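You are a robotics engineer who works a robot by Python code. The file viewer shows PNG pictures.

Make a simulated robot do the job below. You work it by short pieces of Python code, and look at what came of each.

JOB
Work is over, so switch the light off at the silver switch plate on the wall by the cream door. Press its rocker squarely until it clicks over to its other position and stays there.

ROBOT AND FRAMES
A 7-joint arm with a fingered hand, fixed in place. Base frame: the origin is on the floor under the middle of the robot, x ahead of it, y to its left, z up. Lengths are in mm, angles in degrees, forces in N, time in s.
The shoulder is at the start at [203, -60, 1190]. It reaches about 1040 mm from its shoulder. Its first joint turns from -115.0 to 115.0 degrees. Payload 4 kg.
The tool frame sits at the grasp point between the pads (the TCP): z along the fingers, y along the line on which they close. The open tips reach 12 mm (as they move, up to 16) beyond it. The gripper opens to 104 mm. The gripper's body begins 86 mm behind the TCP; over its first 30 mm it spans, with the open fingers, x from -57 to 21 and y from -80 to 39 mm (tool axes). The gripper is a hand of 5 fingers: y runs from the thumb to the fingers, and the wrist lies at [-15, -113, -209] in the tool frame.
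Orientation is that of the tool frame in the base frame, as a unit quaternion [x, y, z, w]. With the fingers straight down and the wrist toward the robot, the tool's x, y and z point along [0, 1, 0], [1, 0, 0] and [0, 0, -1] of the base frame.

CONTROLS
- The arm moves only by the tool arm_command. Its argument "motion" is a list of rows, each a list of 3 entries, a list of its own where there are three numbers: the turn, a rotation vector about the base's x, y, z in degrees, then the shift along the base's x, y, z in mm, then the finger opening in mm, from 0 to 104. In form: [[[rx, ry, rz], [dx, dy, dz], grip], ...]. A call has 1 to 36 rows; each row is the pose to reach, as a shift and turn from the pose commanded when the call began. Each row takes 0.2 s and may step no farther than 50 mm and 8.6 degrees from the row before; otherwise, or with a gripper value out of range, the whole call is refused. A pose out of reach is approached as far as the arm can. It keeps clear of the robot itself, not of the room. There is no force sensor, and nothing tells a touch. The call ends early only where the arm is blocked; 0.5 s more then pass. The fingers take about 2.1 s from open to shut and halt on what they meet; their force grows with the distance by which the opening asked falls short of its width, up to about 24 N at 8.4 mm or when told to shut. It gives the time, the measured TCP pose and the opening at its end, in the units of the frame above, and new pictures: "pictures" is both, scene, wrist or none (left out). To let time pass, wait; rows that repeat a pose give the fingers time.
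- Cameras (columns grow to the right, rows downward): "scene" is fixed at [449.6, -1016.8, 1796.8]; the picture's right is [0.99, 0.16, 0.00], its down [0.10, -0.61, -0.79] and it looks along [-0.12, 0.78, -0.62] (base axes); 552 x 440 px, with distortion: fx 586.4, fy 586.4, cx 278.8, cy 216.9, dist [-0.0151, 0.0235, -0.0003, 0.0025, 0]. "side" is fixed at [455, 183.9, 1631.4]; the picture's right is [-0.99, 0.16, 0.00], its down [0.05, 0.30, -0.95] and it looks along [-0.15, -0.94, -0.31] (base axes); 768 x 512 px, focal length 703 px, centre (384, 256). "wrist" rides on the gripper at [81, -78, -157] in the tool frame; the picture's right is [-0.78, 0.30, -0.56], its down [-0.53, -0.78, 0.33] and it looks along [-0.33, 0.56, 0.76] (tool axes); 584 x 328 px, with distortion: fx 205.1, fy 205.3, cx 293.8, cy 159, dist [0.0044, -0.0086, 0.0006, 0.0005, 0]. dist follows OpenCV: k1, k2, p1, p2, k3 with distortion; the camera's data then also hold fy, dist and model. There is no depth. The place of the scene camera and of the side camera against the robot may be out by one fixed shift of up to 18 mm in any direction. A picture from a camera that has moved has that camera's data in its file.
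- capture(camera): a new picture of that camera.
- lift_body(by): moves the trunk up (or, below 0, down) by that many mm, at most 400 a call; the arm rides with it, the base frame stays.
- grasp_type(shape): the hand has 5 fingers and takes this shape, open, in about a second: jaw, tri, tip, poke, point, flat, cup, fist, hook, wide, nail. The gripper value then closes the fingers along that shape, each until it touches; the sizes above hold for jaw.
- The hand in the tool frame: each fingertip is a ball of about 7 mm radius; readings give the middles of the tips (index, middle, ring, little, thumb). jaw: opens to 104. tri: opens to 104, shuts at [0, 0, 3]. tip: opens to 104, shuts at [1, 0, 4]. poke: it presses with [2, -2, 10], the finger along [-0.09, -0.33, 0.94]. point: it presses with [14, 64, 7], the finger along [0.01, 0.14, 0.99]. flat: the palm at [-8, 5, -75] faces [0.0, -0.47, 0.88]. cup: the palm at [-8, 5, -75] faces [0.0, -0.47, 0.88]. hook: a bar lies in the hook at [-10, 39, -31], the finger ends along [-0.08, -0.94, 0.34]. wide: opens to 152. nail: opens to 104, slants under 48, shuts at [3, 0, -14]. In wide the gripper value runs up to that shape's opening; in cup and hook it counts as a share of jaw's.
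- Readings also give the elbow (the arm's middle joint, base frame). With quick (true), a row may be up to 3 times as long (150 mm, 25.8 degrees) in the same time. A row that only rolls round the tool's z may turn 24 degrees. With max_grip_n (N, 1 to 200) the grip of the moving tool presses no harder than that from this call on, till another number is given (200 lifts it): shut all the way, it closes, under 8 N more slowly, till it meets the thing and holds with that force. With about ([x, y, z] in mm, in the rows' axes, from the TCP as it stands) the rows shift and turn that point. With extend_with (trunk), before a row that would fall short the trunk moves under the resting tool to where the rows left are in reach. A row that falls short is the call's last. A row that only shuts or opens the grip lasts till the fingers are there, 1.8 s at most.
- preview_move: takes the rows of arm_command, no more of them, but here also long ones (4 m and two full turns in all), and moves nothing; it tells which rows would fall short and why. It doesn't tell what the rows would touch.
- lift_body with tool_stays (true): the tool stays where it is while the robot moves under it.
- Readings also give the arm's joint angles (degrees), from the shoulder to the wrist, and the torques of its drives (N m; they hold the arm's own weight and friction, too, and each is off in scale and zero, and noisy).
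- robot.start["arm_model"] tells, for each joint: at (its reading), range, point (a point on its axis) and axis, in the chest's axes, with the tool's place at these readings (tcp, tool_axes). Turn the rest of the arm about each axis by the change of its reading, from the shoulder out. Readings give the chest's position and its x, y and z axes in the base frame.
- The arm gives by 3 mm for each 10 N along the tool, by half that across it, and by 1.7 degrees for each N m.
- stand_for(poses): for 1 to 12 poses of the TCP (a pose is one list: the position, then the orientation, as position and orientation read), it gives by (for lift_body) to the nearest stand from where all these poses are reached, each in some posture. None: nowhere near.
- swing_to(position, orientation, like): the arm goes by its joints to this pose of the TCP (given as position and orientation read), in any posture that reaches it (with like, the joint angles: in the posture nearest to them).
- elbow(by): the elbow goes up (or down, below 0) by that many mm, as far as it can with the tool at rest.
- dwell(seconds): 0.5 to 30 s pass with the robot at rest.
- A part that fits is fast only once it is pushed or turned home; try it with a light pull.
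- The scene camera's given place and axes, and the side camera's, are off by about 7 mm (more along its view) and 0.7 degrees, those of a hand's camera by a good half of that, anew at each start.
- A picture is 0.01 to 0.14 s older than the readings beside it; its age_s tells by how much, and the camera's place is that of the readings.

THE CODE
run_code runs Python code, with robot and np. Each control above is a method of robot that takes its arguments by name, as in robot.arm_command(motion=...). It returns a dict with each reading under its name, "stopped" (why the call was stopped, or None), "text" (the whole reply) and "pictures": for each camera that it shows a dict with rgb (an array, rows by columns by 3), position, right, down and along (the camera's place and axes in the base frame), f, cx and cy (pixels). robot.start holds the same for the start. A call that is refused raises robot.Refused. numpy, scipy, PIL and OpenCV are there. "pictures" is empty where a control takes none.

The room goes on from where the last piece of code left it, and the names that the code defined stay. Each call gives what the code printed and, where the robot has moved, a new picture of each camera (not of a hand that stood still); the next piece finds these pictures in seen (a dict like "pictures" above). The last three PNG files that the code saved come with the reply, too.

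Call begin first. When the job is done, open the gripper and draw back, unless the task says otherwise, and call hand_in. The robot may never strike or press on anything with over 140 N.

Request:
begin()

```text
The code runs in /workdir/runs/start0.
clock: 0.0
position: [122.5, -434.3, 1445.5]
orientation: [0.707, 0.708, 0.001, 0.0]
gripper_width: 103.7
shape: jaw
fingertips: [[6.5, 57.5, 2.5], [-10.9, 58.8, 3.9], [-27.9, 59.2, -0.6], [-42.6, 56.8, -19.2], [-0.8, -59.0, 2.5]]
joint angles: [82.1, 3.1, -36.5, 86.9, 35.4, 107.2, -113.1]
joint torques: [0.53, -9.9, -0.38, -9.25, 0.86, 0.35, 0.05]
elbow: [185.4, -114.8, 1613.1]
trunk travel left (down, up): [-725.0, 185.0]
chest position: [203.7, -1.2, 1189.2]
chest axes: [[1.0, 0.0004, -0.0003], [-0.0004, 1.0, 0.0007], [0.0003, -0.0007, 1.0]]
at 0 s; pictures: scene, wrist, side
```

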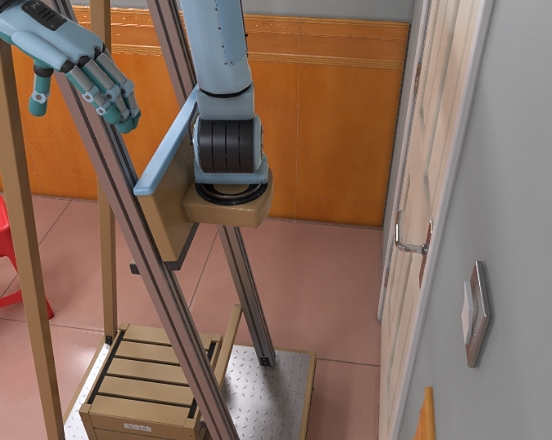

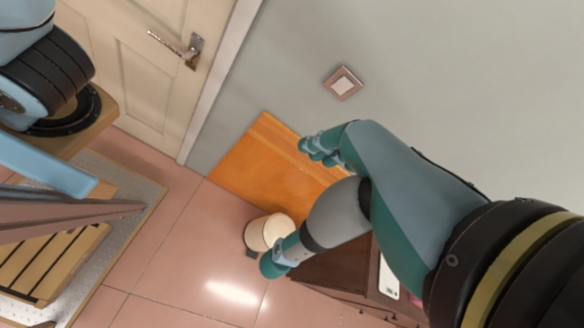

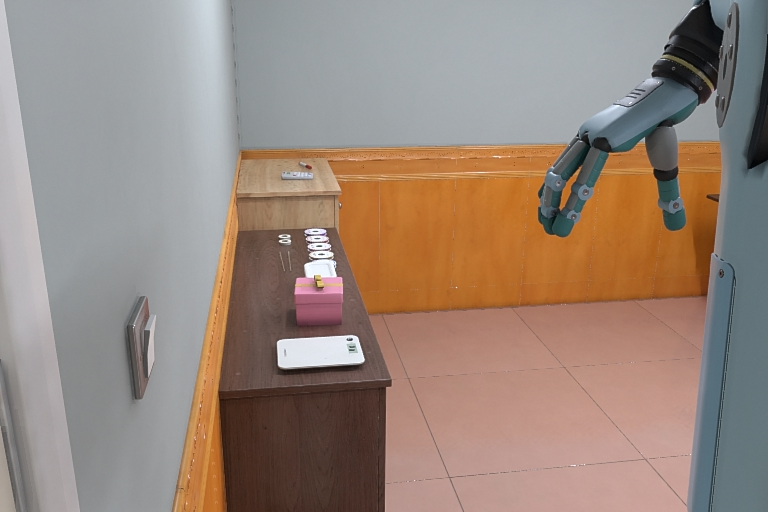

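```python
from PIL import Image
import cv2
S=robot.start
print(S.keys())
print(S['arm_model'])
for k,p in S['pictures'].items():
    print(k,{a:(b if a!='rgb' else b.shape) for a,b in p.items()})
def crop(p,box,s,name):
    im=Image.fromarray(p['rgb']).crop(box)
    im=im.resize((im.width*s,im.height*s),Image.BICUBIC); im.save(name)
P=S['pictures']
crop(P['scene'],(440,250,520,380),7,'a.png')
crop(P['side'],(105,285,185,410),7,'b.png')
crop(P['wrist'],(310,55,380,110),12,'c.png')
```

```text
dict_keys(['stopped', 'text', 'clock', 'position', 'orientation', 'gripper_width', 'shape', 'fingertips', 'joint angles', 'joint torques', 'elbow', 'trunk travel left (down, up)', 'chest position', 'chest axes', 'pictures', 'arm_model'])
{'at': [82.05, 3.06, -36.53, 86.91, 35.42, 107.24, -113.12], 'range': [[-112.0, 112.0], [-18.0, 155.0], [-147.0, 147.0], [2.0, 147.0], [-164.0, 164.0], [-115.0, 115.0], [-172.0, 172.0]], 'point': [[-0.4, -59.2, -99.5], [-0.4, -59.2, 0.5], [0.5, -65.8, 127.5], [-16.6, -116.4, 422.2], [-72.7, -222.3, 463.6], [-194.8, -446.9, 466.5], [-152.7, -447.0, 410.6]], 'axis': [[0.0003, -0.0007, -1.0], [0.9904, 0.1383, 0.0002], [0.007, -0.0521, 0.9986], [0.878, -0.4776, -0.0311], [-0.4775, -0.8786, 0.0115], [0.7346, -0.392, 0.5538], [0.6019, -0.0003, -0.7985]], 'slides': [False, False, False, False, False, False, False], 'tcp': [-81.3, -432.0, 257.3], 'tool_axes': [[-0.0005, 1.0, -0.0007], [1.0, 0.0005, 0.0001], [0.0001, -0.0007, -1.0]]}
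scene {'position': array([  449.6, -1016.8,  1796.8]), 'right': array([0.9873, 0.1586, 0.    ]), 'down': array([ 0.098 , -0.6098, -0.7865]), 'along': array([-0.1248,  0.7765, -0.6176]), 'f': 586.4, 'cx': 278.8, 'cy': 216.9, 'fy': 586.4, 'dist': array([-0.0151,  0.0235, -0.0003,  0.0025,  0.    ]), 'model': 'radial', 'age_s': 0.032, 'rgb': (440, 552, 3)}
wrist {'position': array([  45.8, -352.3, 1601.9]), 'right': array([ 0.2976, -0.7762,  0.5558]), 'down': array([-0.7757, -0.536 , -0.3331]), 'along': array([ 0.5565, -0.3321, -0.7617]), 'f': 205.1, 'cx': 293.8, 'cy': 159.0, 'fy': 205.3, 'dist': array([ 0.0044, -0.0086,  0.0006,  0.0005,  0.    ]), 'model': 'radial', 'age_s': 0.035, 'rgb': (328, 584, 3)}
side {'position': array([ 455. ,  183.9, 1631.4]), 'right': array([-0.9867,  0.1625,  0.    ]), 'down': array([ 0.0502,  0.3047, -0.9511]), 'along': array([-0.1545, -0.9385, -0.3088]), 'f': 703.4, 'cx': 384.0, 'cy': 256.0, 'age_s': 0.027, 'rgb': (512, 768, 3)}
at 0 s; pictures: a.png, b.png, c.png
```

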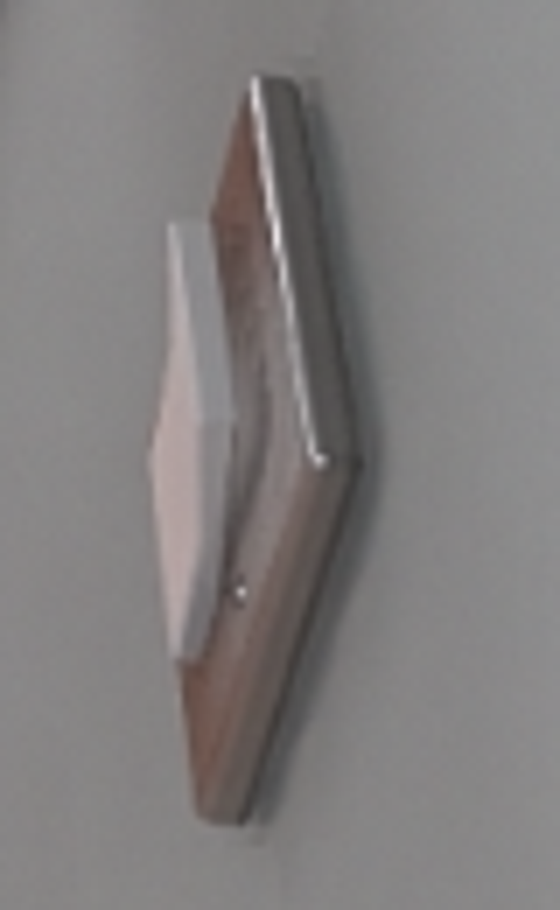

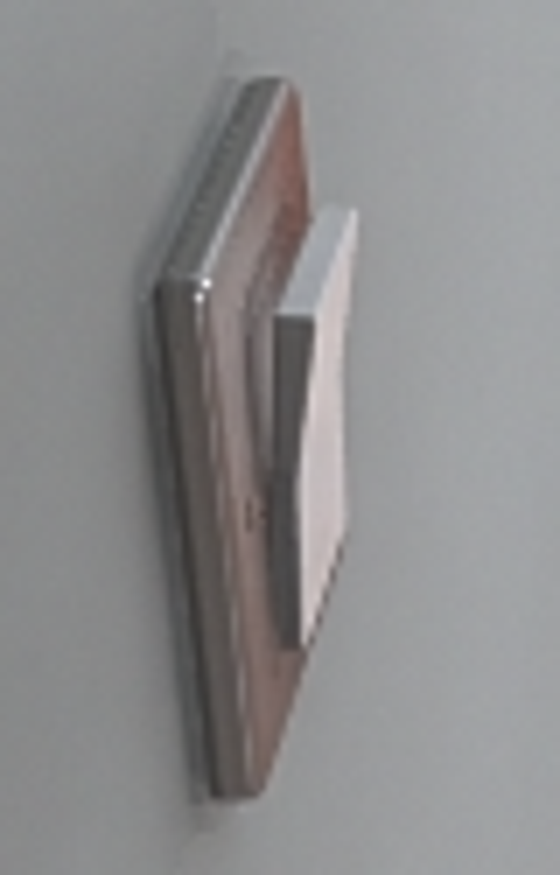

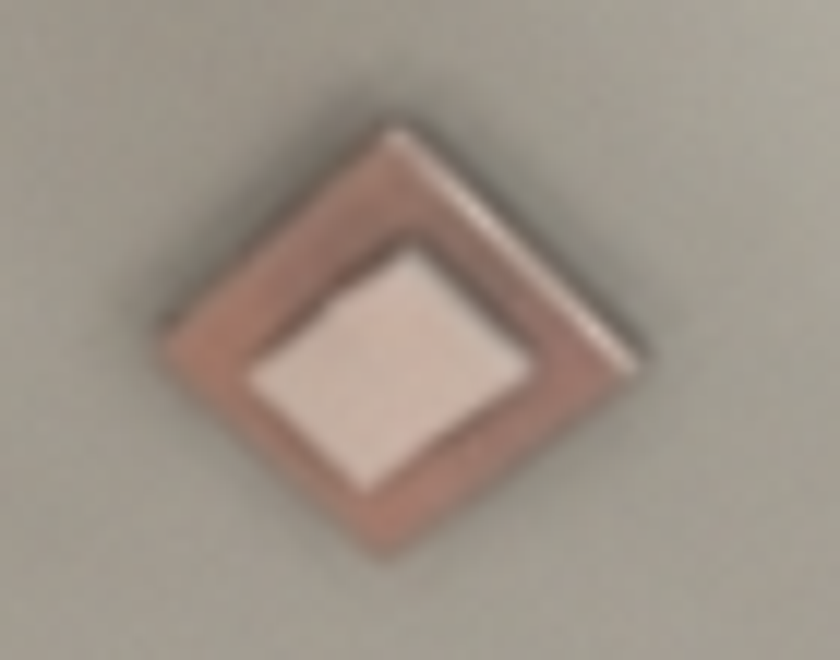

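```python
from scipy.spatial.transform import Rotation as Rot
np.set_printoptions(precision=2,suppress=True)
def ray(p,uv):
    K=np.array([[p['f'],0,p['cx']],[0,p.get('fy',p['f']),p['cy']],[0,0,1]])
    d=np.array(p.get('dist',np.zeros(5)),float)
    x,y=cv2.undistortPoints(np.array([[uv]],float),K,d)[0,0]
    v=x*np.array(p['right'])+y*np.array(p['down'])+np.array(p['along'])
    return np.array(p['position'],float),v/np.linalg.norm(v)
def proj(p,X):
    K=np.array([[p['f'],0,p['cx']],[0,p.get('fy',p['f']),p['cy']],[0,0,1]])
    d=np.array(p.get('dist',np.zeros(5)),float)
    M=np.array([p['right'],p['down'],p['along']])
    c=(np.atleast_2d(X)-p['position'])@M.T
    return cv2.projectPoints(c,np.zeros(3),np.zeros(3),K,d)[0][:,0]
def tri(rs):
    A=np.zeros((3,3));b=np.zeros(3)
    for o,v in rs:
        M=np.eye(3)-np.outer(v,v);A+=M;b+=M@o
    X=np.linalg.solve(A,b)
    return X,[round(float(np.linalg.norm(np.cross(X-o,v))),1) for o,v in rs]
def uc(o,s,uv): return (o[0]+(uv[0]+.5)/s-.5,o[1]+(uv[1]+.5)/s-.5)
org={'scene':((440,250),7),'side':((105,285),7),'wrist':((310,55),12)}
pts={'pl_top+':dict(scene=(255,80),side=(203,288),wrist=(395,130)),
'pl_top-':dict(scene=(320,462),side=(290,82),wrist=(637,368)),
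'pl_bot-':dict(scene=(205,820),wrist=(383,560)),
'pl_bot+':dict(side=(255,797),wrist=(160,345)),
'r_top+':dict(scene=(172,224),side=(315,317),wrist=(412,250)),
'r_top-':dict(scene=(203,420),side=(357,208),wrist=(532,370)),
'r_bot-':dict(scene=(175,660),side=(347,535),wrist=(365,495)),
'r_bot+':dict(scene=(148,460),side=(300,648),wrist=(248,378))}
for n,d in pts.items():
    rs={c:ray(P[c],uc(*org[c],uv)) for c,uv in d.items()}
    print(n,*tri(list(rs.values())), tri([rs['scene'],rs['side']]) if len(rs)==3 else '')
```

```text
pl_top+ [ 592.83 -499.42 1343.58] [5.0, 5.6, 8.2] (array([ 594.46, -495.06, 1347.33]), [2.5, 2.5])
pl_top- [ 593.47 -581.7  1343.23] [4.4, 5.5, 8.0] (array([ 595.24, -578.35, 1346.98]), [2.2, 2.2])
pl_bot- [ 589.91 -581.22 1259.64] [5.2, 5.2] 
pl_bot+ [ 598.88 -506.06 1256.34] [4.2, 4.2] 
r_top+ [ 581.48 -519.85 1330.27] [4.4, 5.4, 6.5] (array([ 582.93, -515.61, 1332.95]), [3.0, 3.0])
r_top- [ 581.86 -561.71 1329.78] [3.9, 5.1, 6.6] (array([ 583.39, -558.54, 1332.79]), [2.4, 2.4])
r_bot- [ 588.12 -561.93 1273.86] [4.6, 5.6, 7.7] (array([ 590.05, -558.  , 1277.22]), [2.6, 2.6])
r_bot+ [ 588.21 -519.27 1275.52] [4.4, 6.4, 7.1] (array([ 589.89, -515.85, 1278.86]), [3.6, 3.6])
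at 0 s; pictures: none, as the robot has not moved
```

```python
r=robot.grasp_type(shape='point'); print(r['text'])
pt={c:robot.capture(camera=c) for c in ['side']}
Image.fromarray(pt['side']['pictures']['side']['rgb']).save('a.png')
r=robot.grasp_type(shape='poke'); print(r['text'])
```

```text
clock: 1.6
position: [122.1, -434.5, 1445.2]
orientation: [0.707, 0.707, 0.001, 0.0]
gripper_width: 95.5
shape: point
fingertips: [[13.1, 63.0, -1.7], [-9.3, -8.6, -51.9], [-24.8, -9.8, -57.9], [-38.5, -11.0, -62.6], [18.1, 32.5, -26.3]]
joint angles: [82.1, 3.1, -36.6, 86.9, 35.4, 107.3, -113.2]
joint torques: [0.43, -10.23, -0.42, -9.29, 0.84, 0.29, 0.06]
elbow: [186.3, -119.2, 1611.9]
trunk travel left (down, up): [-725.0, 185.0]
chest position: [203.7, -1.3, 1189.2]
chest axes: [[1.0, 0.0, -0.0003], [0.0, 1.0, 0.0007], [0.0003, -0.0007, 1.0]]
clock: 3.2
position: [122.1, -434.5, 1445.2]
orientation: [0.707, 0.707, 0.001, 0.0]
gripper_width: 0.0
shape: poke
fingertips: [[2.5, 4.8, 4.1], [-8.9, -3.8, -41.7], [-25.4, -6.7, -49.4], [-38.0, -8.0, -55.9], [10.3, 0.5, -38.2]]
joint angles: [82.1, 3.1, -36.6, 86.9, 35.4, 107.3, -113.2]
joint torques: [0.54, -9.94, -0.35, -9.42, 0.77, 0.28, 0.04]
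elbow: [186.3, -119.2, 1611.9]
trunk travel left (down, up): [-725.0, 185.0]
chest position: [203.7, -1.3, 1189.2]
chest axes: [[1.0, 0.0, -0.0003], [0.0, 1.0, 0.0007], [0.0003, -0.0007, 1.0]]
at 3 s; pictures: scene, wrist, side, a.png
```

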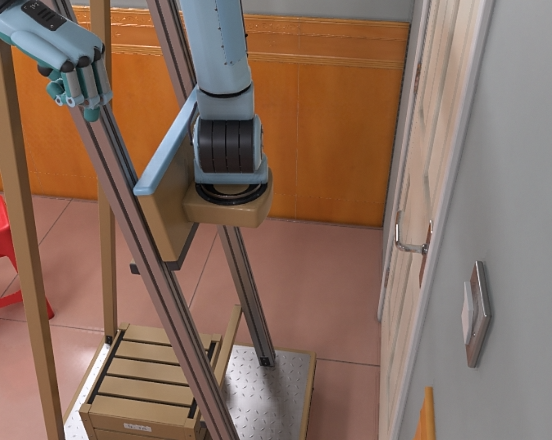

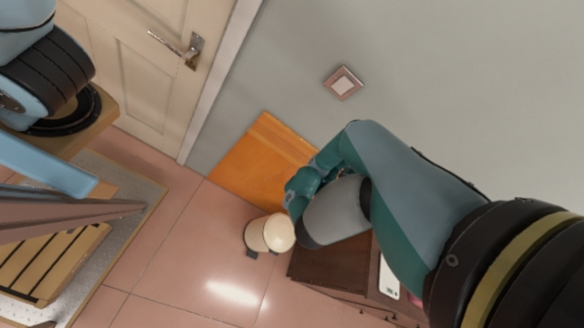

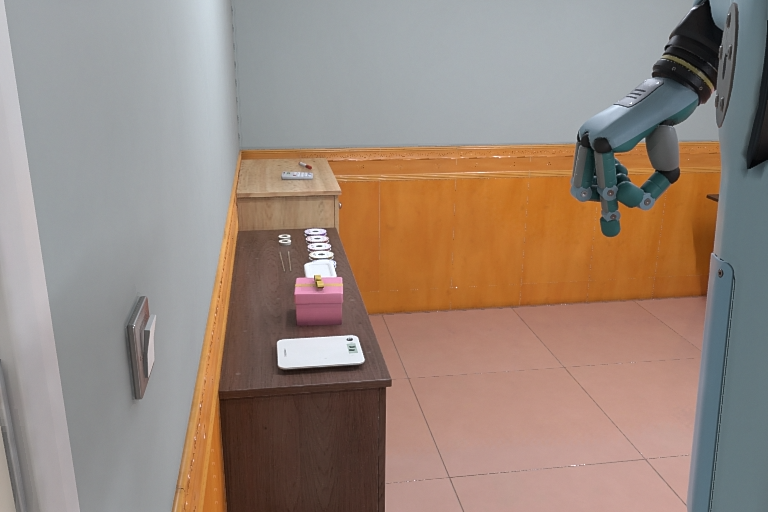

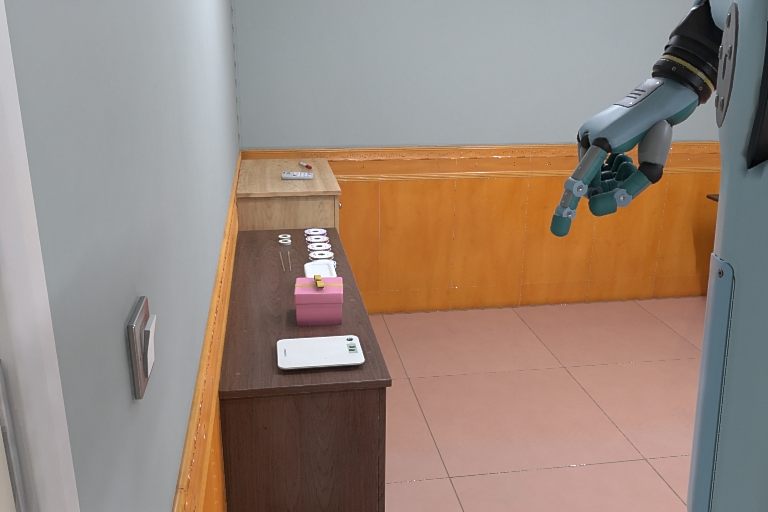

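```python
cur=r
def Rof(r): return Rot.from_quat(r['orientation'])
def rows_to(r,pos,R,grip=0,step=30,astep=6,Rcur=None,pcur=None):
    p0=np.array(r['position']) if pcur is None else pcur
    R0=Rof(r) if Rcur is None else Rcur
    rv=(R*R0.inv()).as_rotvec(degrees=True); d=np.array(pos)-p0
    n=int(max(1,np.ceil(np.linalg.norm(d)/step),np.ceil(np.linalg.norm(rv)/astep)))
    return [[(rv*i/n).tolist(),(d*i/n).tolist(),grip] for i in range(1,n+1)]
Rb=Rot.from_matrix(np.array([[0,1,0],[0,0,1],[1,0,0]]).T)
fd=np.array([-0.09,-0.33,0.94]);fd/=np.linalg.norm(fd)
def align(a,b):
    v=np.cross(a,b);return Rot.from_rotvec(v/np.linalg.norm(v)*np.arccos(a@b))
Rsq=align(Rb.apply(fd),np.array([1.,0,0]))*Rb
for roll in [0,-30,-60,-90,30,60]:
    R=Rot.from_euler('x',roll,degrees=True)*Rsq
    rows=rows_to(cur,[490,-540,1320],R)
    last=rows[-1]
    rows.append([last[0],(np.array(last[1])+[100,0,0]).tolist(),0])
    print(roll,'wrist',R.apply([-15,-113,-209]),'cam',R.apply([81,-78,-157]),len(rows))
    print(robot.preview_move(motion=rows)['text'])
```

```text
0 wrist [-157.77  -32.01 -175.38] cam [-129.09   67.73 -126.66] 20
every row is in reach
fingertips at the last pose, as now bent (base frame): [[592.0, -536.0, 1327.0], [553.0, -551.0, 1304.0], [548.0, -568.0, 1299.0], [544.0, -581.0, 1295.0], [554.0, -531.0, 1309.0]]
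-30 wrist [-157.77 -115.41 -135.88] cam [-129.09   -4.67 -143.55] 20
every row is in reach
fingertips at the last pose, as now bent (base frame): [[592.0, -534.0, 1325.0], [553.0, -558.0, 1313.0], [548.0, -575.0, 1316.0], [544.0, -589.0, 1320.0], [554.0, -538.0, 1307.0]]
-60 wrist [-157.77 -167.89  -59.97] cam [-129.09  -75.82 -121.98] 21
would fall short: row 17, 18, 19, 20 (row 17: joint 1, 7 at its end (1 is at the shoulder); short by 10.0 mm and 3.0 degrees; another posture of the arm reaches the last pose; with extend_with the robot looks for a place from which the rows are in reach)
fingertips at the last pose, as now bent (base frame): [[592.0, -532.0, 1322.0], [553.0, -560.0, 1324.0], [548.0, -573.0, 1335.0], [544.0, -583.0, 1345.0], [554.0, -546.0, 1309.0]]
-90 wrist [-157.77 -175.38   32.01] cam [-129.09 -126.66  -67.73] 23
would fall short: row 14, 15, 16, 17, 18, 19, 20, 21, 22, 23 (row 14: joint 1, 7 at its end (1 is at the shoulder); short by 7.0 mm and 2.0 degrees; another posture of the arm reaches the last pose; with extend_with the robot looks for a place from which the rows are in reach)
fingertips at the last pose, as now bent (base frame): [[592.0, -533.0, 1319.0], [553.0, -556.0, 1334.0], [548.0, -561.0, 1351.0], [544.0, -565.0, 1364.0], [554.0, -551.0, 1314.0]]
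30 wrist [-157.77   59.97 -167.89] cam [-129.09  121.98  -75.82] 20
every row is in reach
fingertips at the last pose, as now bent (base frame): [[592.0, -540.0, 1328.0], [553.0, -541.0, 1300.0], [548.0, -553.0, 1287.0], [544.0, -562.0, 1277.0], [554.0, -526.0, 1314.0]]
60 wrist [-157.77  135.88 -115.41] cam [-129.09  143.55   -4.67] 22
every row is in reach
fingertips at the last pose, as now bent (base frame): [[592.0, -543.0, 1326.0], [553.0, -530.0, 1302.0], [548.0, -534.0, 1285.0], [544.0, -537.0, 1271.0], [554.0, -524.0, 1322.0]]
at 3 s; pictures: scene, wrist, side
```

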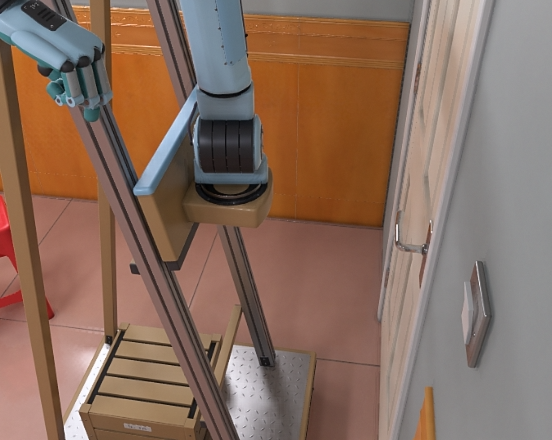

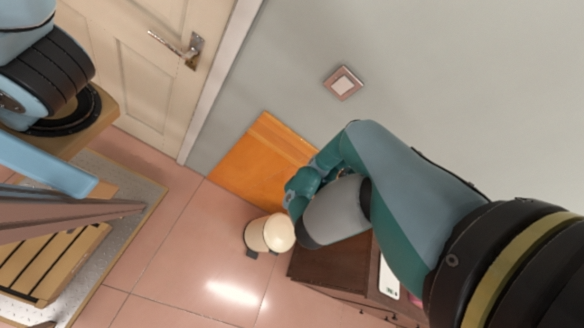

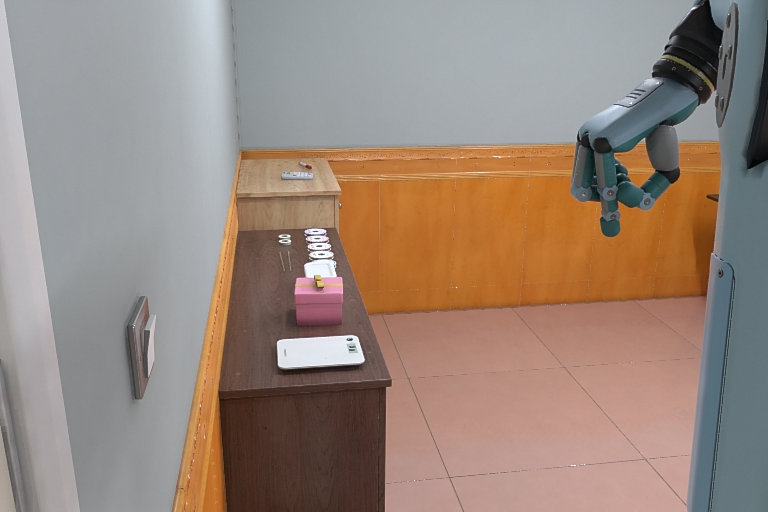

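```python
Rg=Rot.from_euler('x',15,degrees=True)*Rsq
rows=rows_to(cur,[440,-540,1320],Rg,step=20,astep=4.5)
print(len(rows),robot.preview_move(motion=rows)['text'])
cur=robot.arm_command(motion=rows);print(cur['text'])
```

```text
25 every row is in reach
fingertips at the last pose, as now bent (base frame): [[442.0, -538.0, 1328.0], [403.0, -546.0, 1301.0], [398.0, -561.0, 1292.0], [394.0, -573.0, 1285.0], [404.0, -528.0, 1311.0]]
clock: 8.8
position: [440.9, -540.6, 1321.1]
orientation: [0.455, 0.348, 0.651, 0.498]
gripper_width: 0.0
shape: poke
fingertips: [[2.8, 0.2, 2.8], [-9.7, -3.8, -47.2], [-25.3, -7.0, -55.9], [-37.4, -9.3, -61.4], [6.2, -2.7, -40.9]]
joint angles: [107.5, 46.6, 33.9, 119.7, 115.5, 115.7, -145.3]
joint torques: [0.53, -21.65, 4.93, -4.92, 0.1, 0.79, -0.01]
elbow: [124.1, -380.9, 1456.4]
joints allow a turn about the tool's z of: [300.0, -30.0]
trunk travel left (down, up): [-725.0, 185.0]
chest position: [203.7, -1.5, 1188.4]
chest axes: [[1.0, 0.0, -0.0005], [0.0, 1.0, 0.0012], [0.0005, -0.0012, 1.0]]
at 9 s; pictures: scene, wrist, side
```

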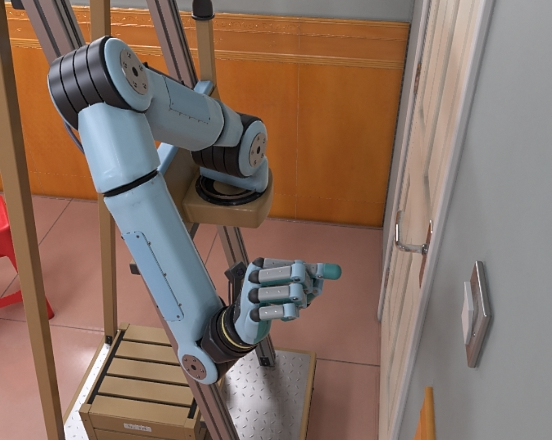

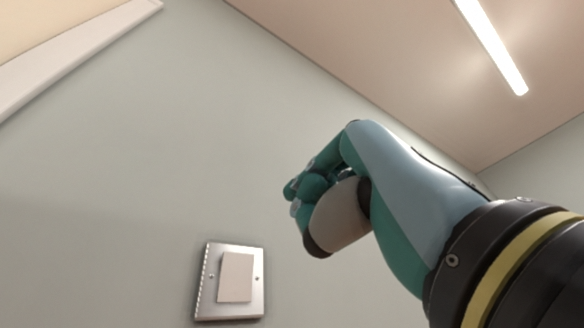

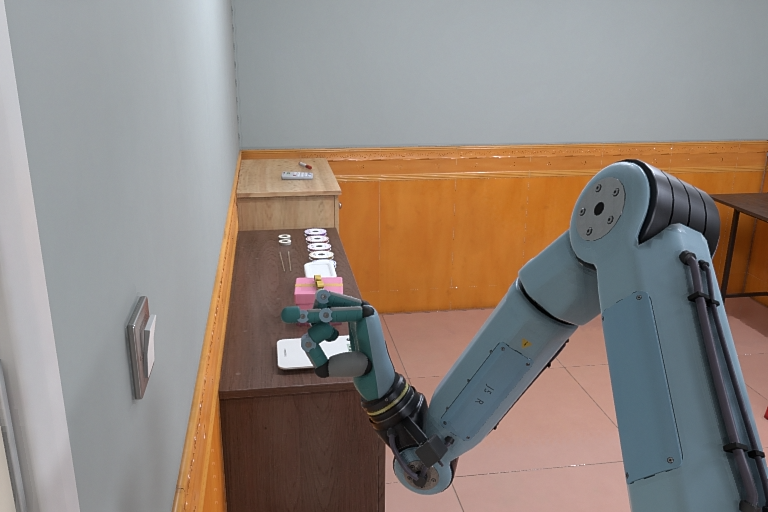

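```python
obs=[(cur,dict(seen))]
crop(seen['wrist'],(180,228,280,328),8,'a.png')
crop(seen['scene'],(290,245,360,315),10,'b.png')
crop(seen['side'],(265,285,335,355),10,'c.png')
cur=robot.arm_command(motion=rows_to(cur,[510,-540,1320],Rg,step=15));print(cur['text'])
cur=robot.elbow(by=-80);print(cur['text'])
```

```text
clock: 10.9
position: [508.0, -538.5, 1320.7]
orientation: [0.456, 0.348, 0.65, 0.498]
gripper_width: 0.0
shape: poke
fingertips: [[2.8, 0.2, 2.8], [-9.7, -3.8, -47.2], [-25.3, -7.0, -55.9], [-37.4, -9.3, -61.4], [6.2, -2.7, -40.9]]
joint angles: [101.5, 48.7, 36.9, 117.3, 119.2, 112.0, -149.6]
joint torques: [0.89, -22.68, 5.63, -4.63, 0.22, 0.74, 0.0]
elbow: [158.0, -398.6, 1445.8]
joints allow a turn about the tool's z of: [310.0, -30.0]
trunk travel left (down, up): [-725.0, 185.0]
chest position: [203.7, -1.5, 1188.8]
chest axes: [[1.0, 0.0, -0.0005], [0.0, 1.0, 0.0012], [0.0005, -0.0012, 1.0]]
clock: 12.1
position: [508.1, -538.6, 1320.5]
orientation: [0.457, 0.348, 0.65, 0.499]
gripper_width: 0.0
shape: poke
fingertips: [[2.8, 0.2, 2.8], [-9.7, -3.8, -47.2], [-25.3, -7.0, -55.9], [-37.4, -9.3, -61.4], [6.2, -2.7, -40.9]]
joint angles: [112.2, 57.0, 52.1, 117.3, 111.1, 100.0, -155.4]
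joint torques: [0.8, -21.78, 8.09, -4.12, -0.05, 0.64, 0.03]
elbow: [92.9, -413.1, 1400.4]
out of reach, approached as far as the arm can: row 1
trunk travel left (down, up): [-725.0, 185.0]
chest position: [203.8, -1.5, 1188.2]
chest axes: [[1.0, 0.0001, -0.0004], [-0.0001, 1.0, 0.0012], [0.0004, -0.0012, 1.0]]
at 12 s; pictures: scene, wrist, side, a.png, b.png, c.png
```

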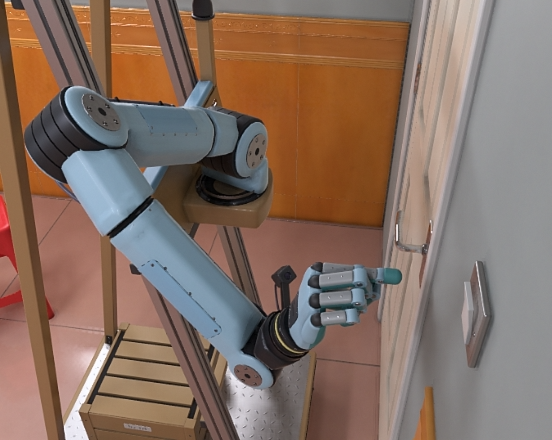

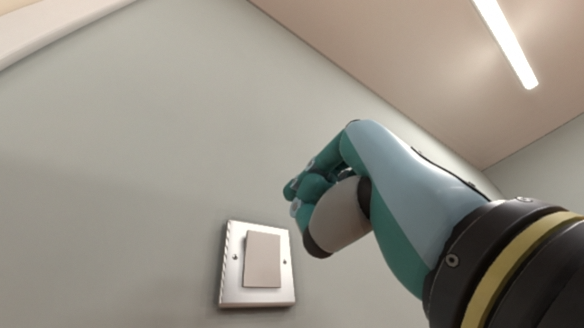

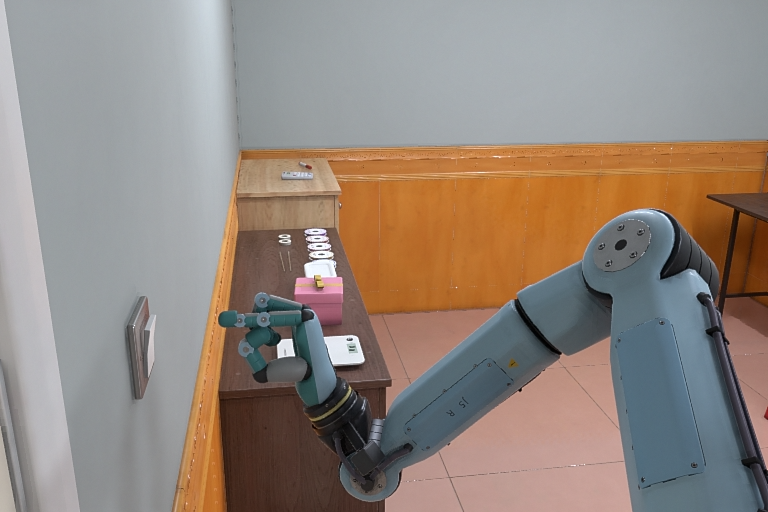

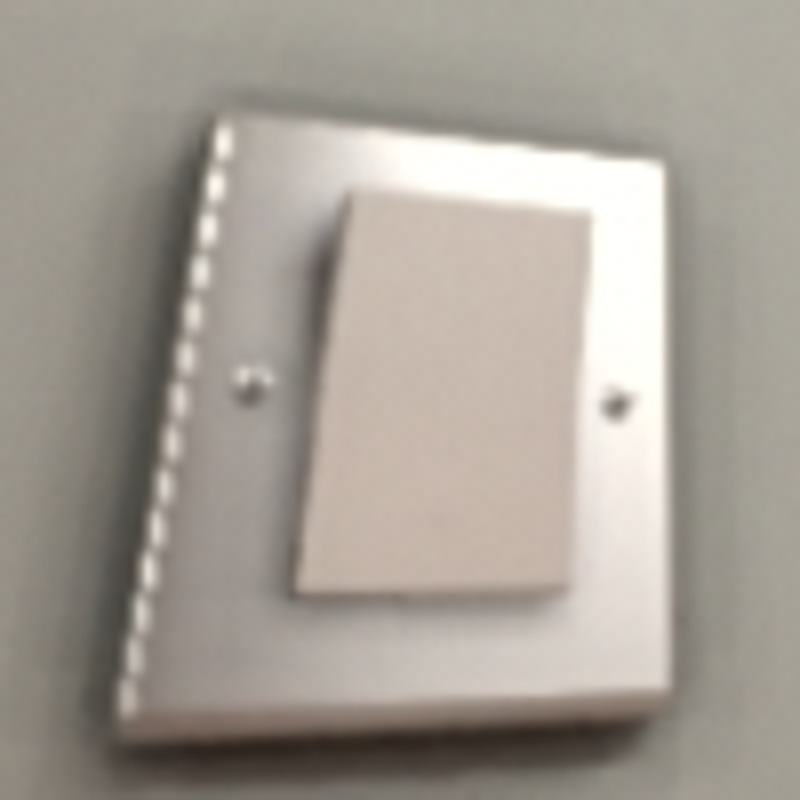

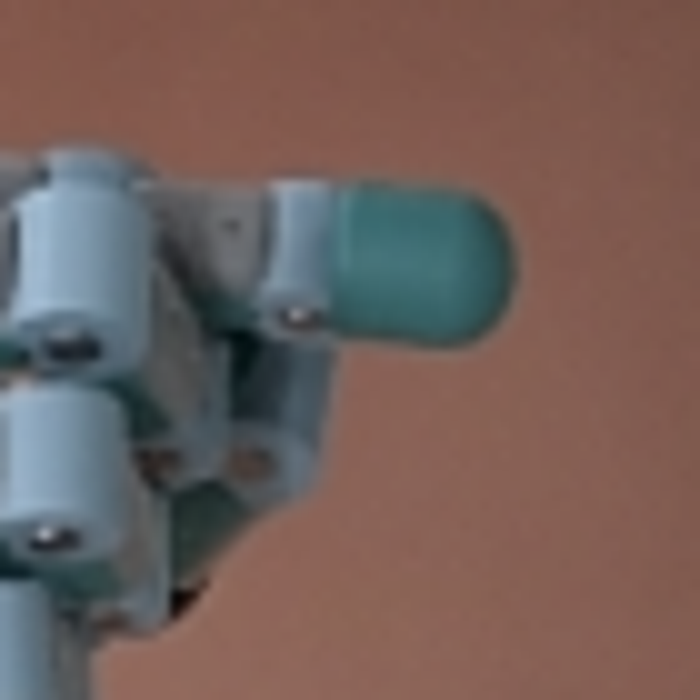

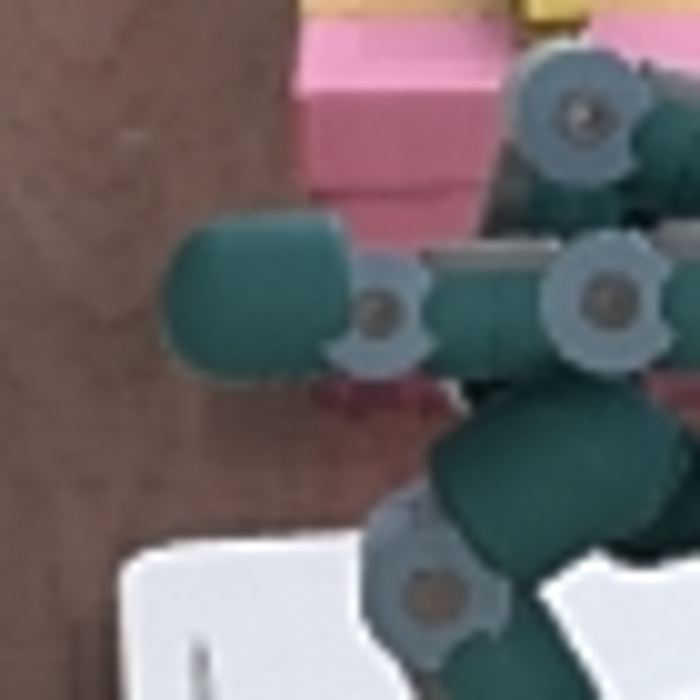

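```python
obs.append((cur,dict(seen)))
def tipw(r): return np.array(r['position'])+Rof(r).apply(r['fingertips'][0])
for r,s in obs:
    T=tipw(r);print(T,[ (c,proj(s[c],T)[0]) for c in s])
crop(seen['wrist'],(205,212,305,312),8,'a.png')
crop(seen['scene'],(350,245,420,315),10,'b.png')
crop(seen['side'],(205,285,275,355),10,'c.png')
```

```text
[ 443.21 -537.95 1322.93] [('scene', array([340.22, 287.48])), ('wrist', array([288.89, 195.75])), ('side', array([288.04, 322.15]))]
[ 510.43 -535.96 1322.33] [('scene', array([400.24, 293.37])), ('wrist', array([288.02, 196.72])), ('side', array([225.63, 327.41]))]
at 12 s; pictures: a.png, b.png, c.png
```

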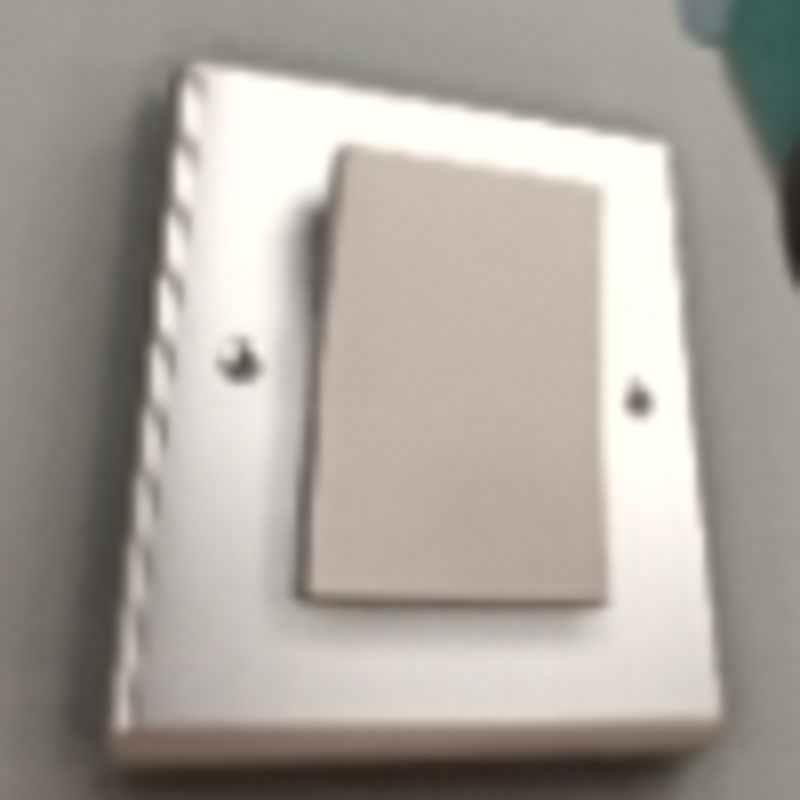

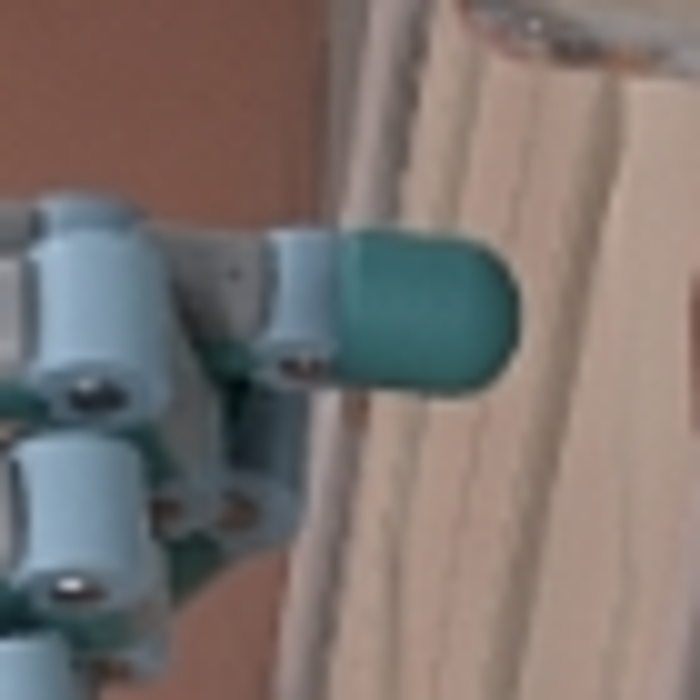

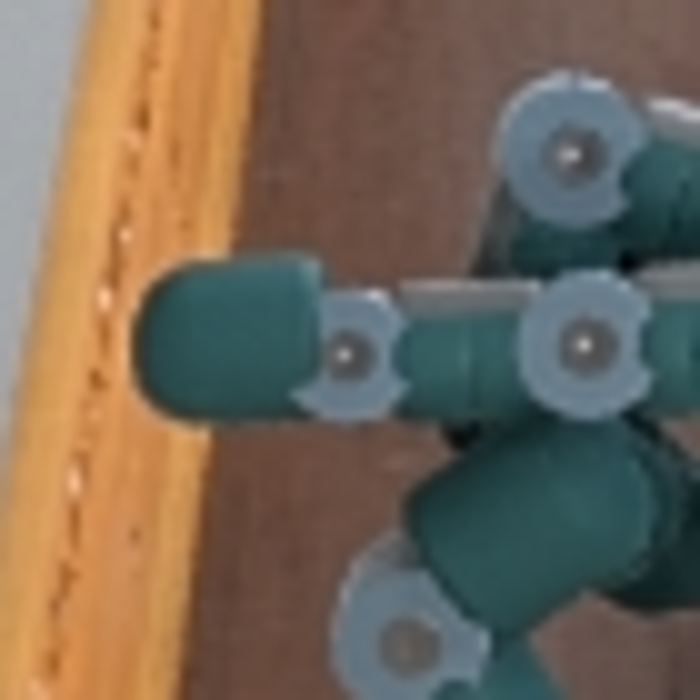

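```python
tp=[dict(scene=uc((290,245),10,(457,268)),side=uc((265,285),10,(226,300))),
    dict(scene=uc((350,245),10,(460,315)),side=uc((205,285),10,(196,343)))]
offs=[]
for (r,s),t in zip(obs,tp):
    X,e=tri([ray(s[c],t[c]) for c in t]);offs.append(tipw(r)-X);print(X,e,offs[-1])
off=np.mean(offs,0)
w1={'r_top+':(352,190),'r_top-':(593,212),'r_bot-':(570,585),'r_bot+':(298,590),'s+':(252,385),'s-':(617,403)}
w2={'r_top+':(342,146),'r_top-':(603,186),'r_bot-':(607,598),'r_bot+':(308,594),'s+':(240,360),'s-':(640,398)}
for n in w1:
    a=ray(obs[0][1]['wrist'],uc((180,228),8,w1[n]));b=ray(obs[1][1]['wrist'],uc((205,212),8,w2[n]))
    print(n,'w12',*tri([a,b]))
    if n in pts:
        c=ray(P['wrist'],uc(*org['wrist'],pts[n]['wrist']))
        print('   w012',*tri([a,b,c]))
        print('   fixed',tri([ray(P[k],uc(*org[k],pts[n][k])) for k in ['scene','side']])[0]+off)
```

```text
[ 439.9  -527.14 1336.65] [4.1, 4.1] [  3.31 -10.81 -13.72]
[ 506.89 -523.74 1337.07] [3.5, 3.5] [  3.53 -12.22 -14.74]
r_top+ w12 [ 584.55 -528.83 1321.88] [0.3, 0.3]
   w012 [ 584.59 -527.58 1321.78] [1.0, 1.4, 2.4]
   fixed [ 586.35 -527.13 1318.72]
r_top- w12 [ 582.91 -570.41 1321.66] [0.4, 0.4]
   w012 [ 582.83 -568.9  1321.55] [1.1, 1.6, 2.6]
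   fixed [ 586.81 -570.05 1318.56]
r_bot- w12 [ 587.38 -569.73 1268.56] [0.5, 0.5]
   w012 [ 584.09 -567.13 1267.87] [0.9, 0.9, 1.4]
   fixed [ 593.47 -569.52 1262.99]
r_bot+ w12 [ 589.89 -529.36 1268.7 ] [0.6, 0.6]
   w012 [ 586.87 -526.49 1268.01] [1.7, 1.8, 3.3]
   fixed [ 593.31 -527.37 1264.63]
s+ w12 [ 593.44 -519.94 1295.55] [0.4, 0.4]
s- w12 [ 588.65 -578.01 1294.01] [0.4, 0.4]
at 12 s; pictures: none, as the robot has not moved
```

```python
def move_tip(T,step=8):
    global cur
    d=np.array(T)-tipw(cur)
    n=int(max(1,np.ceil(np.linalg.norm(d)/step)))
    rows=[[[0,0,0],(d*i/n).tolist(),0] for i in range(1,n+1)]
    cur=robot.arm_command(motion=rows);print(cur['text']);print('tip',tipw(cur))
move_tip([564,-548.5,1309])
def look():
    s={c:robot.capture(camera=c)['pictures'][c] for c in ['scene','side','wrist']}
    crop(s['wrist'],(220,140,360,300),6,'a.png')
    crop(s['scene'],(410,250,510,375),7,'b.png')
    crop(s['side'],(115,285,215,410),7,'c.png')
    return s
s3=look();obs.append((cur,s3))
```

```text
clock: 14.1
position: [562.6, -550.5, 1307.1]
orientation: [0.456, 0.348, 0.65, 0.498]
gripper_width: 0.0
shape: poke
fingertips: [[2.8, 0.2, 2.8], [-9.7, -3.8, -47.2], [-25.3, -7.0, -55.9], [-37.4, -9.3, -61.4], [6.2, -2.7, -40.9]]
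joint angles: [103.4, 58.8, 49.0, 111.5, 114.5, 100.4, -156.4]
joint torques: [0.3, -23.2, 7.69, -4.47, 0.12, 0.66, -0.01]
elbow: [148.2, -433.0, 1385.0]
joints allow a turn about the tool's z of: [310.0, -30.0]
trunk travel left (down, up): [-725.0, 185.0]
chest position: [203.9, -1.7, 1188.3]
chest axes: [[1.0, 0.0, -0.0005], [0.0, 1.0, 0.0013], [0.0005, -0.0013, 1.0]]
tip [ 564.92 -547.85 1308.93]
at 14 s; pictures: scene, wrist, side, a.png, b.png, c.png
```

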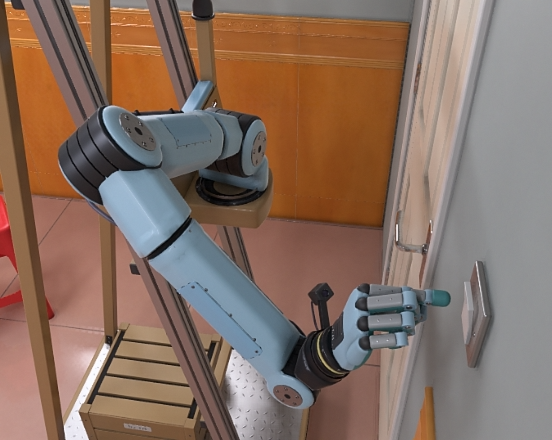

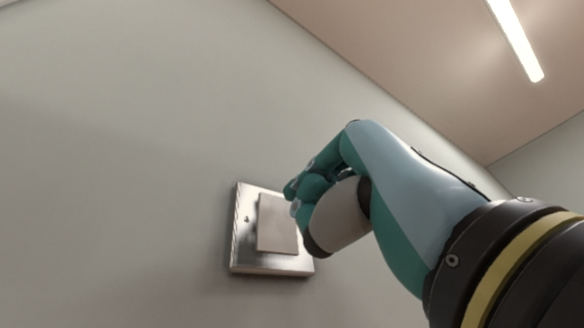

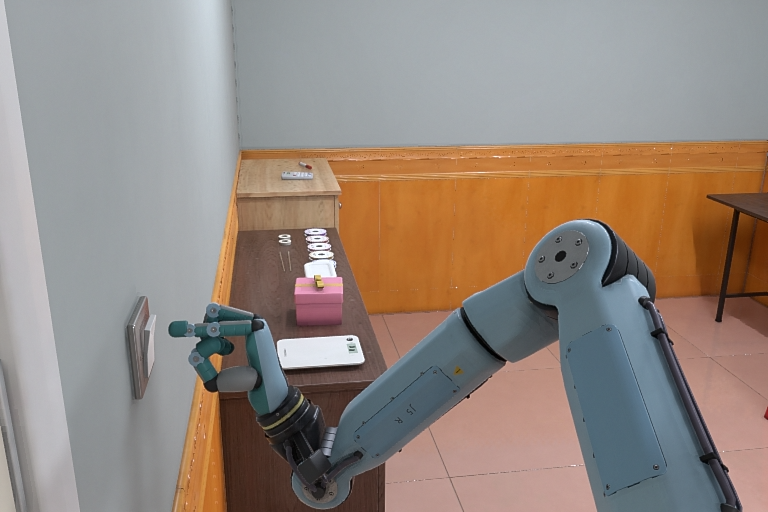

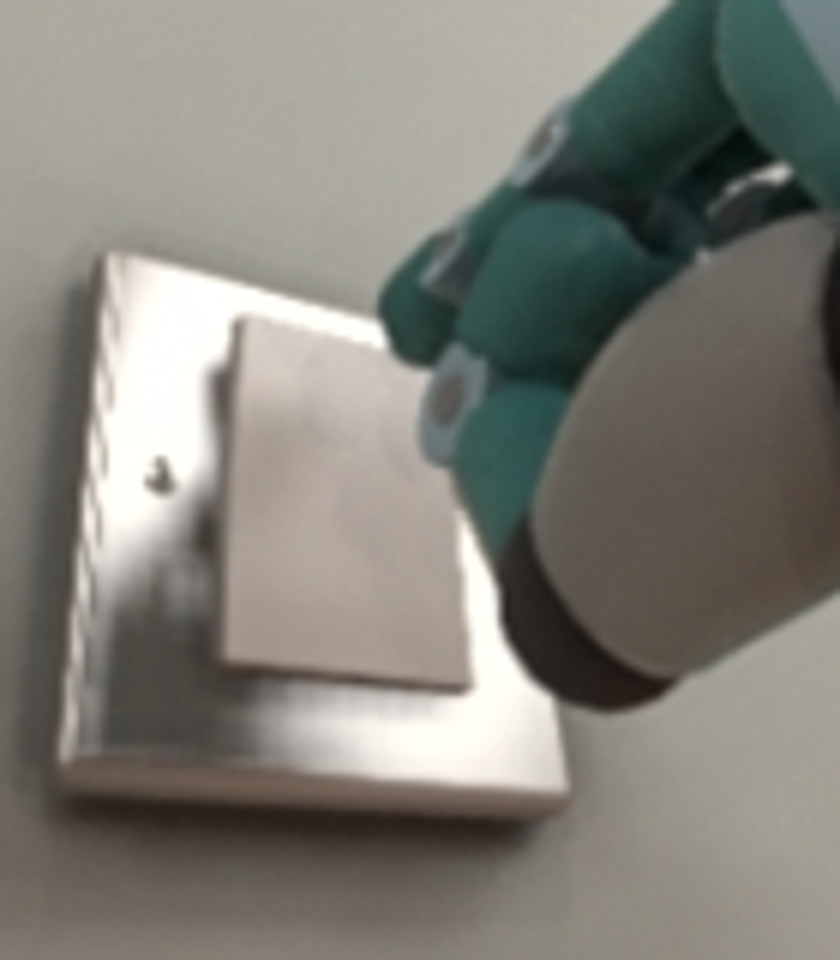

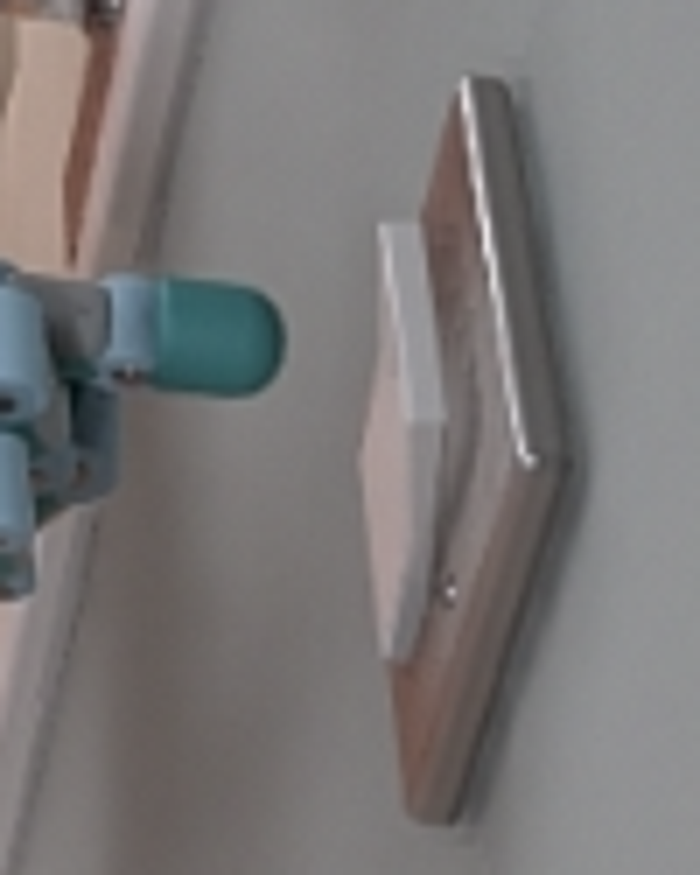

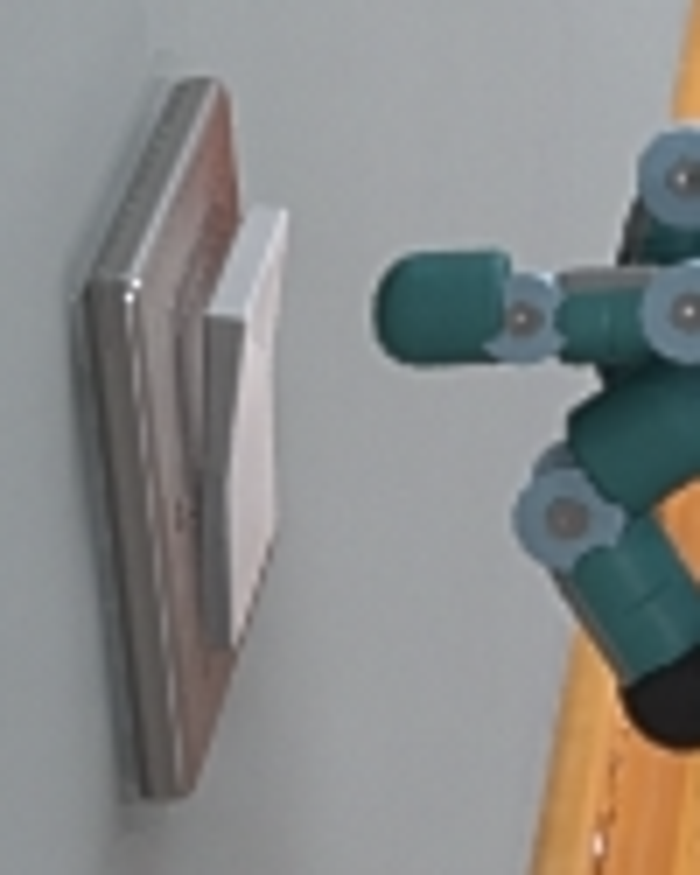

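```python
X,e=tri([ray(s3['scene'],uc((410,250),7,(243,340))),ray(s3['side'],uc((115,285),7,(419,311)))])
print('tip by fixed cams',X+off,e,'reading',tipw(cur))
def push(dx,step=1.5):
    global cur
    n=int(np.ceil(abs(dx)/step))
    cur=robot.arm_command(motion=[[[0,0,0],[dx*i/n,0,0],0] for i in range(1,n+1)])
    print(cur['text']);print('tip',tipw(cur))
push(16,2)
s4=look()
```

```text
tip by fixed cams [ 564.75 -547.64 1309.34] [2.8, 2.8] reading [ 564.92 -547.85 1308.93]
clock: 16.0
position: [579.1, -550.2, 1306.6]
orientation: [0.456, 0.348, 0.65, 0.498]
gripper_width: 0.0
shape: poke
fingertips: [[2.8, 0.2, 2.8], [-9.7, -3.8, -47.2], [-25.3, -7.0, -55.9], [-37.4, -9.3, -61.4], [6.2, -2.7, -40.9]]
joint angles: [101.6, 59.4, 49.3, 110.3, 115.3, 99.7, -157.1]
joint torques: [0.03, -23.39, 7.9, -4.06, 0.05, 0.71, -0.02]
elbow: [155.1, -437.8, 1380.5]
joints allow a turn about the tool's z of: [310.0, -30.0]
trunk travel left (down, up): [-725.0, 185.0]
chest position: [203.8, -1.6, 1188.3]
chest axes: [[1.0, 0.0, -0.0005], [0.0, 1.0, 0.0013], [0.0005, -0.0013, 1.0]]
tip [ 581.42 -547.55 1308.43]
at 16 s; pictures: scene, wrist, side, a.png, b.png, c.png
```

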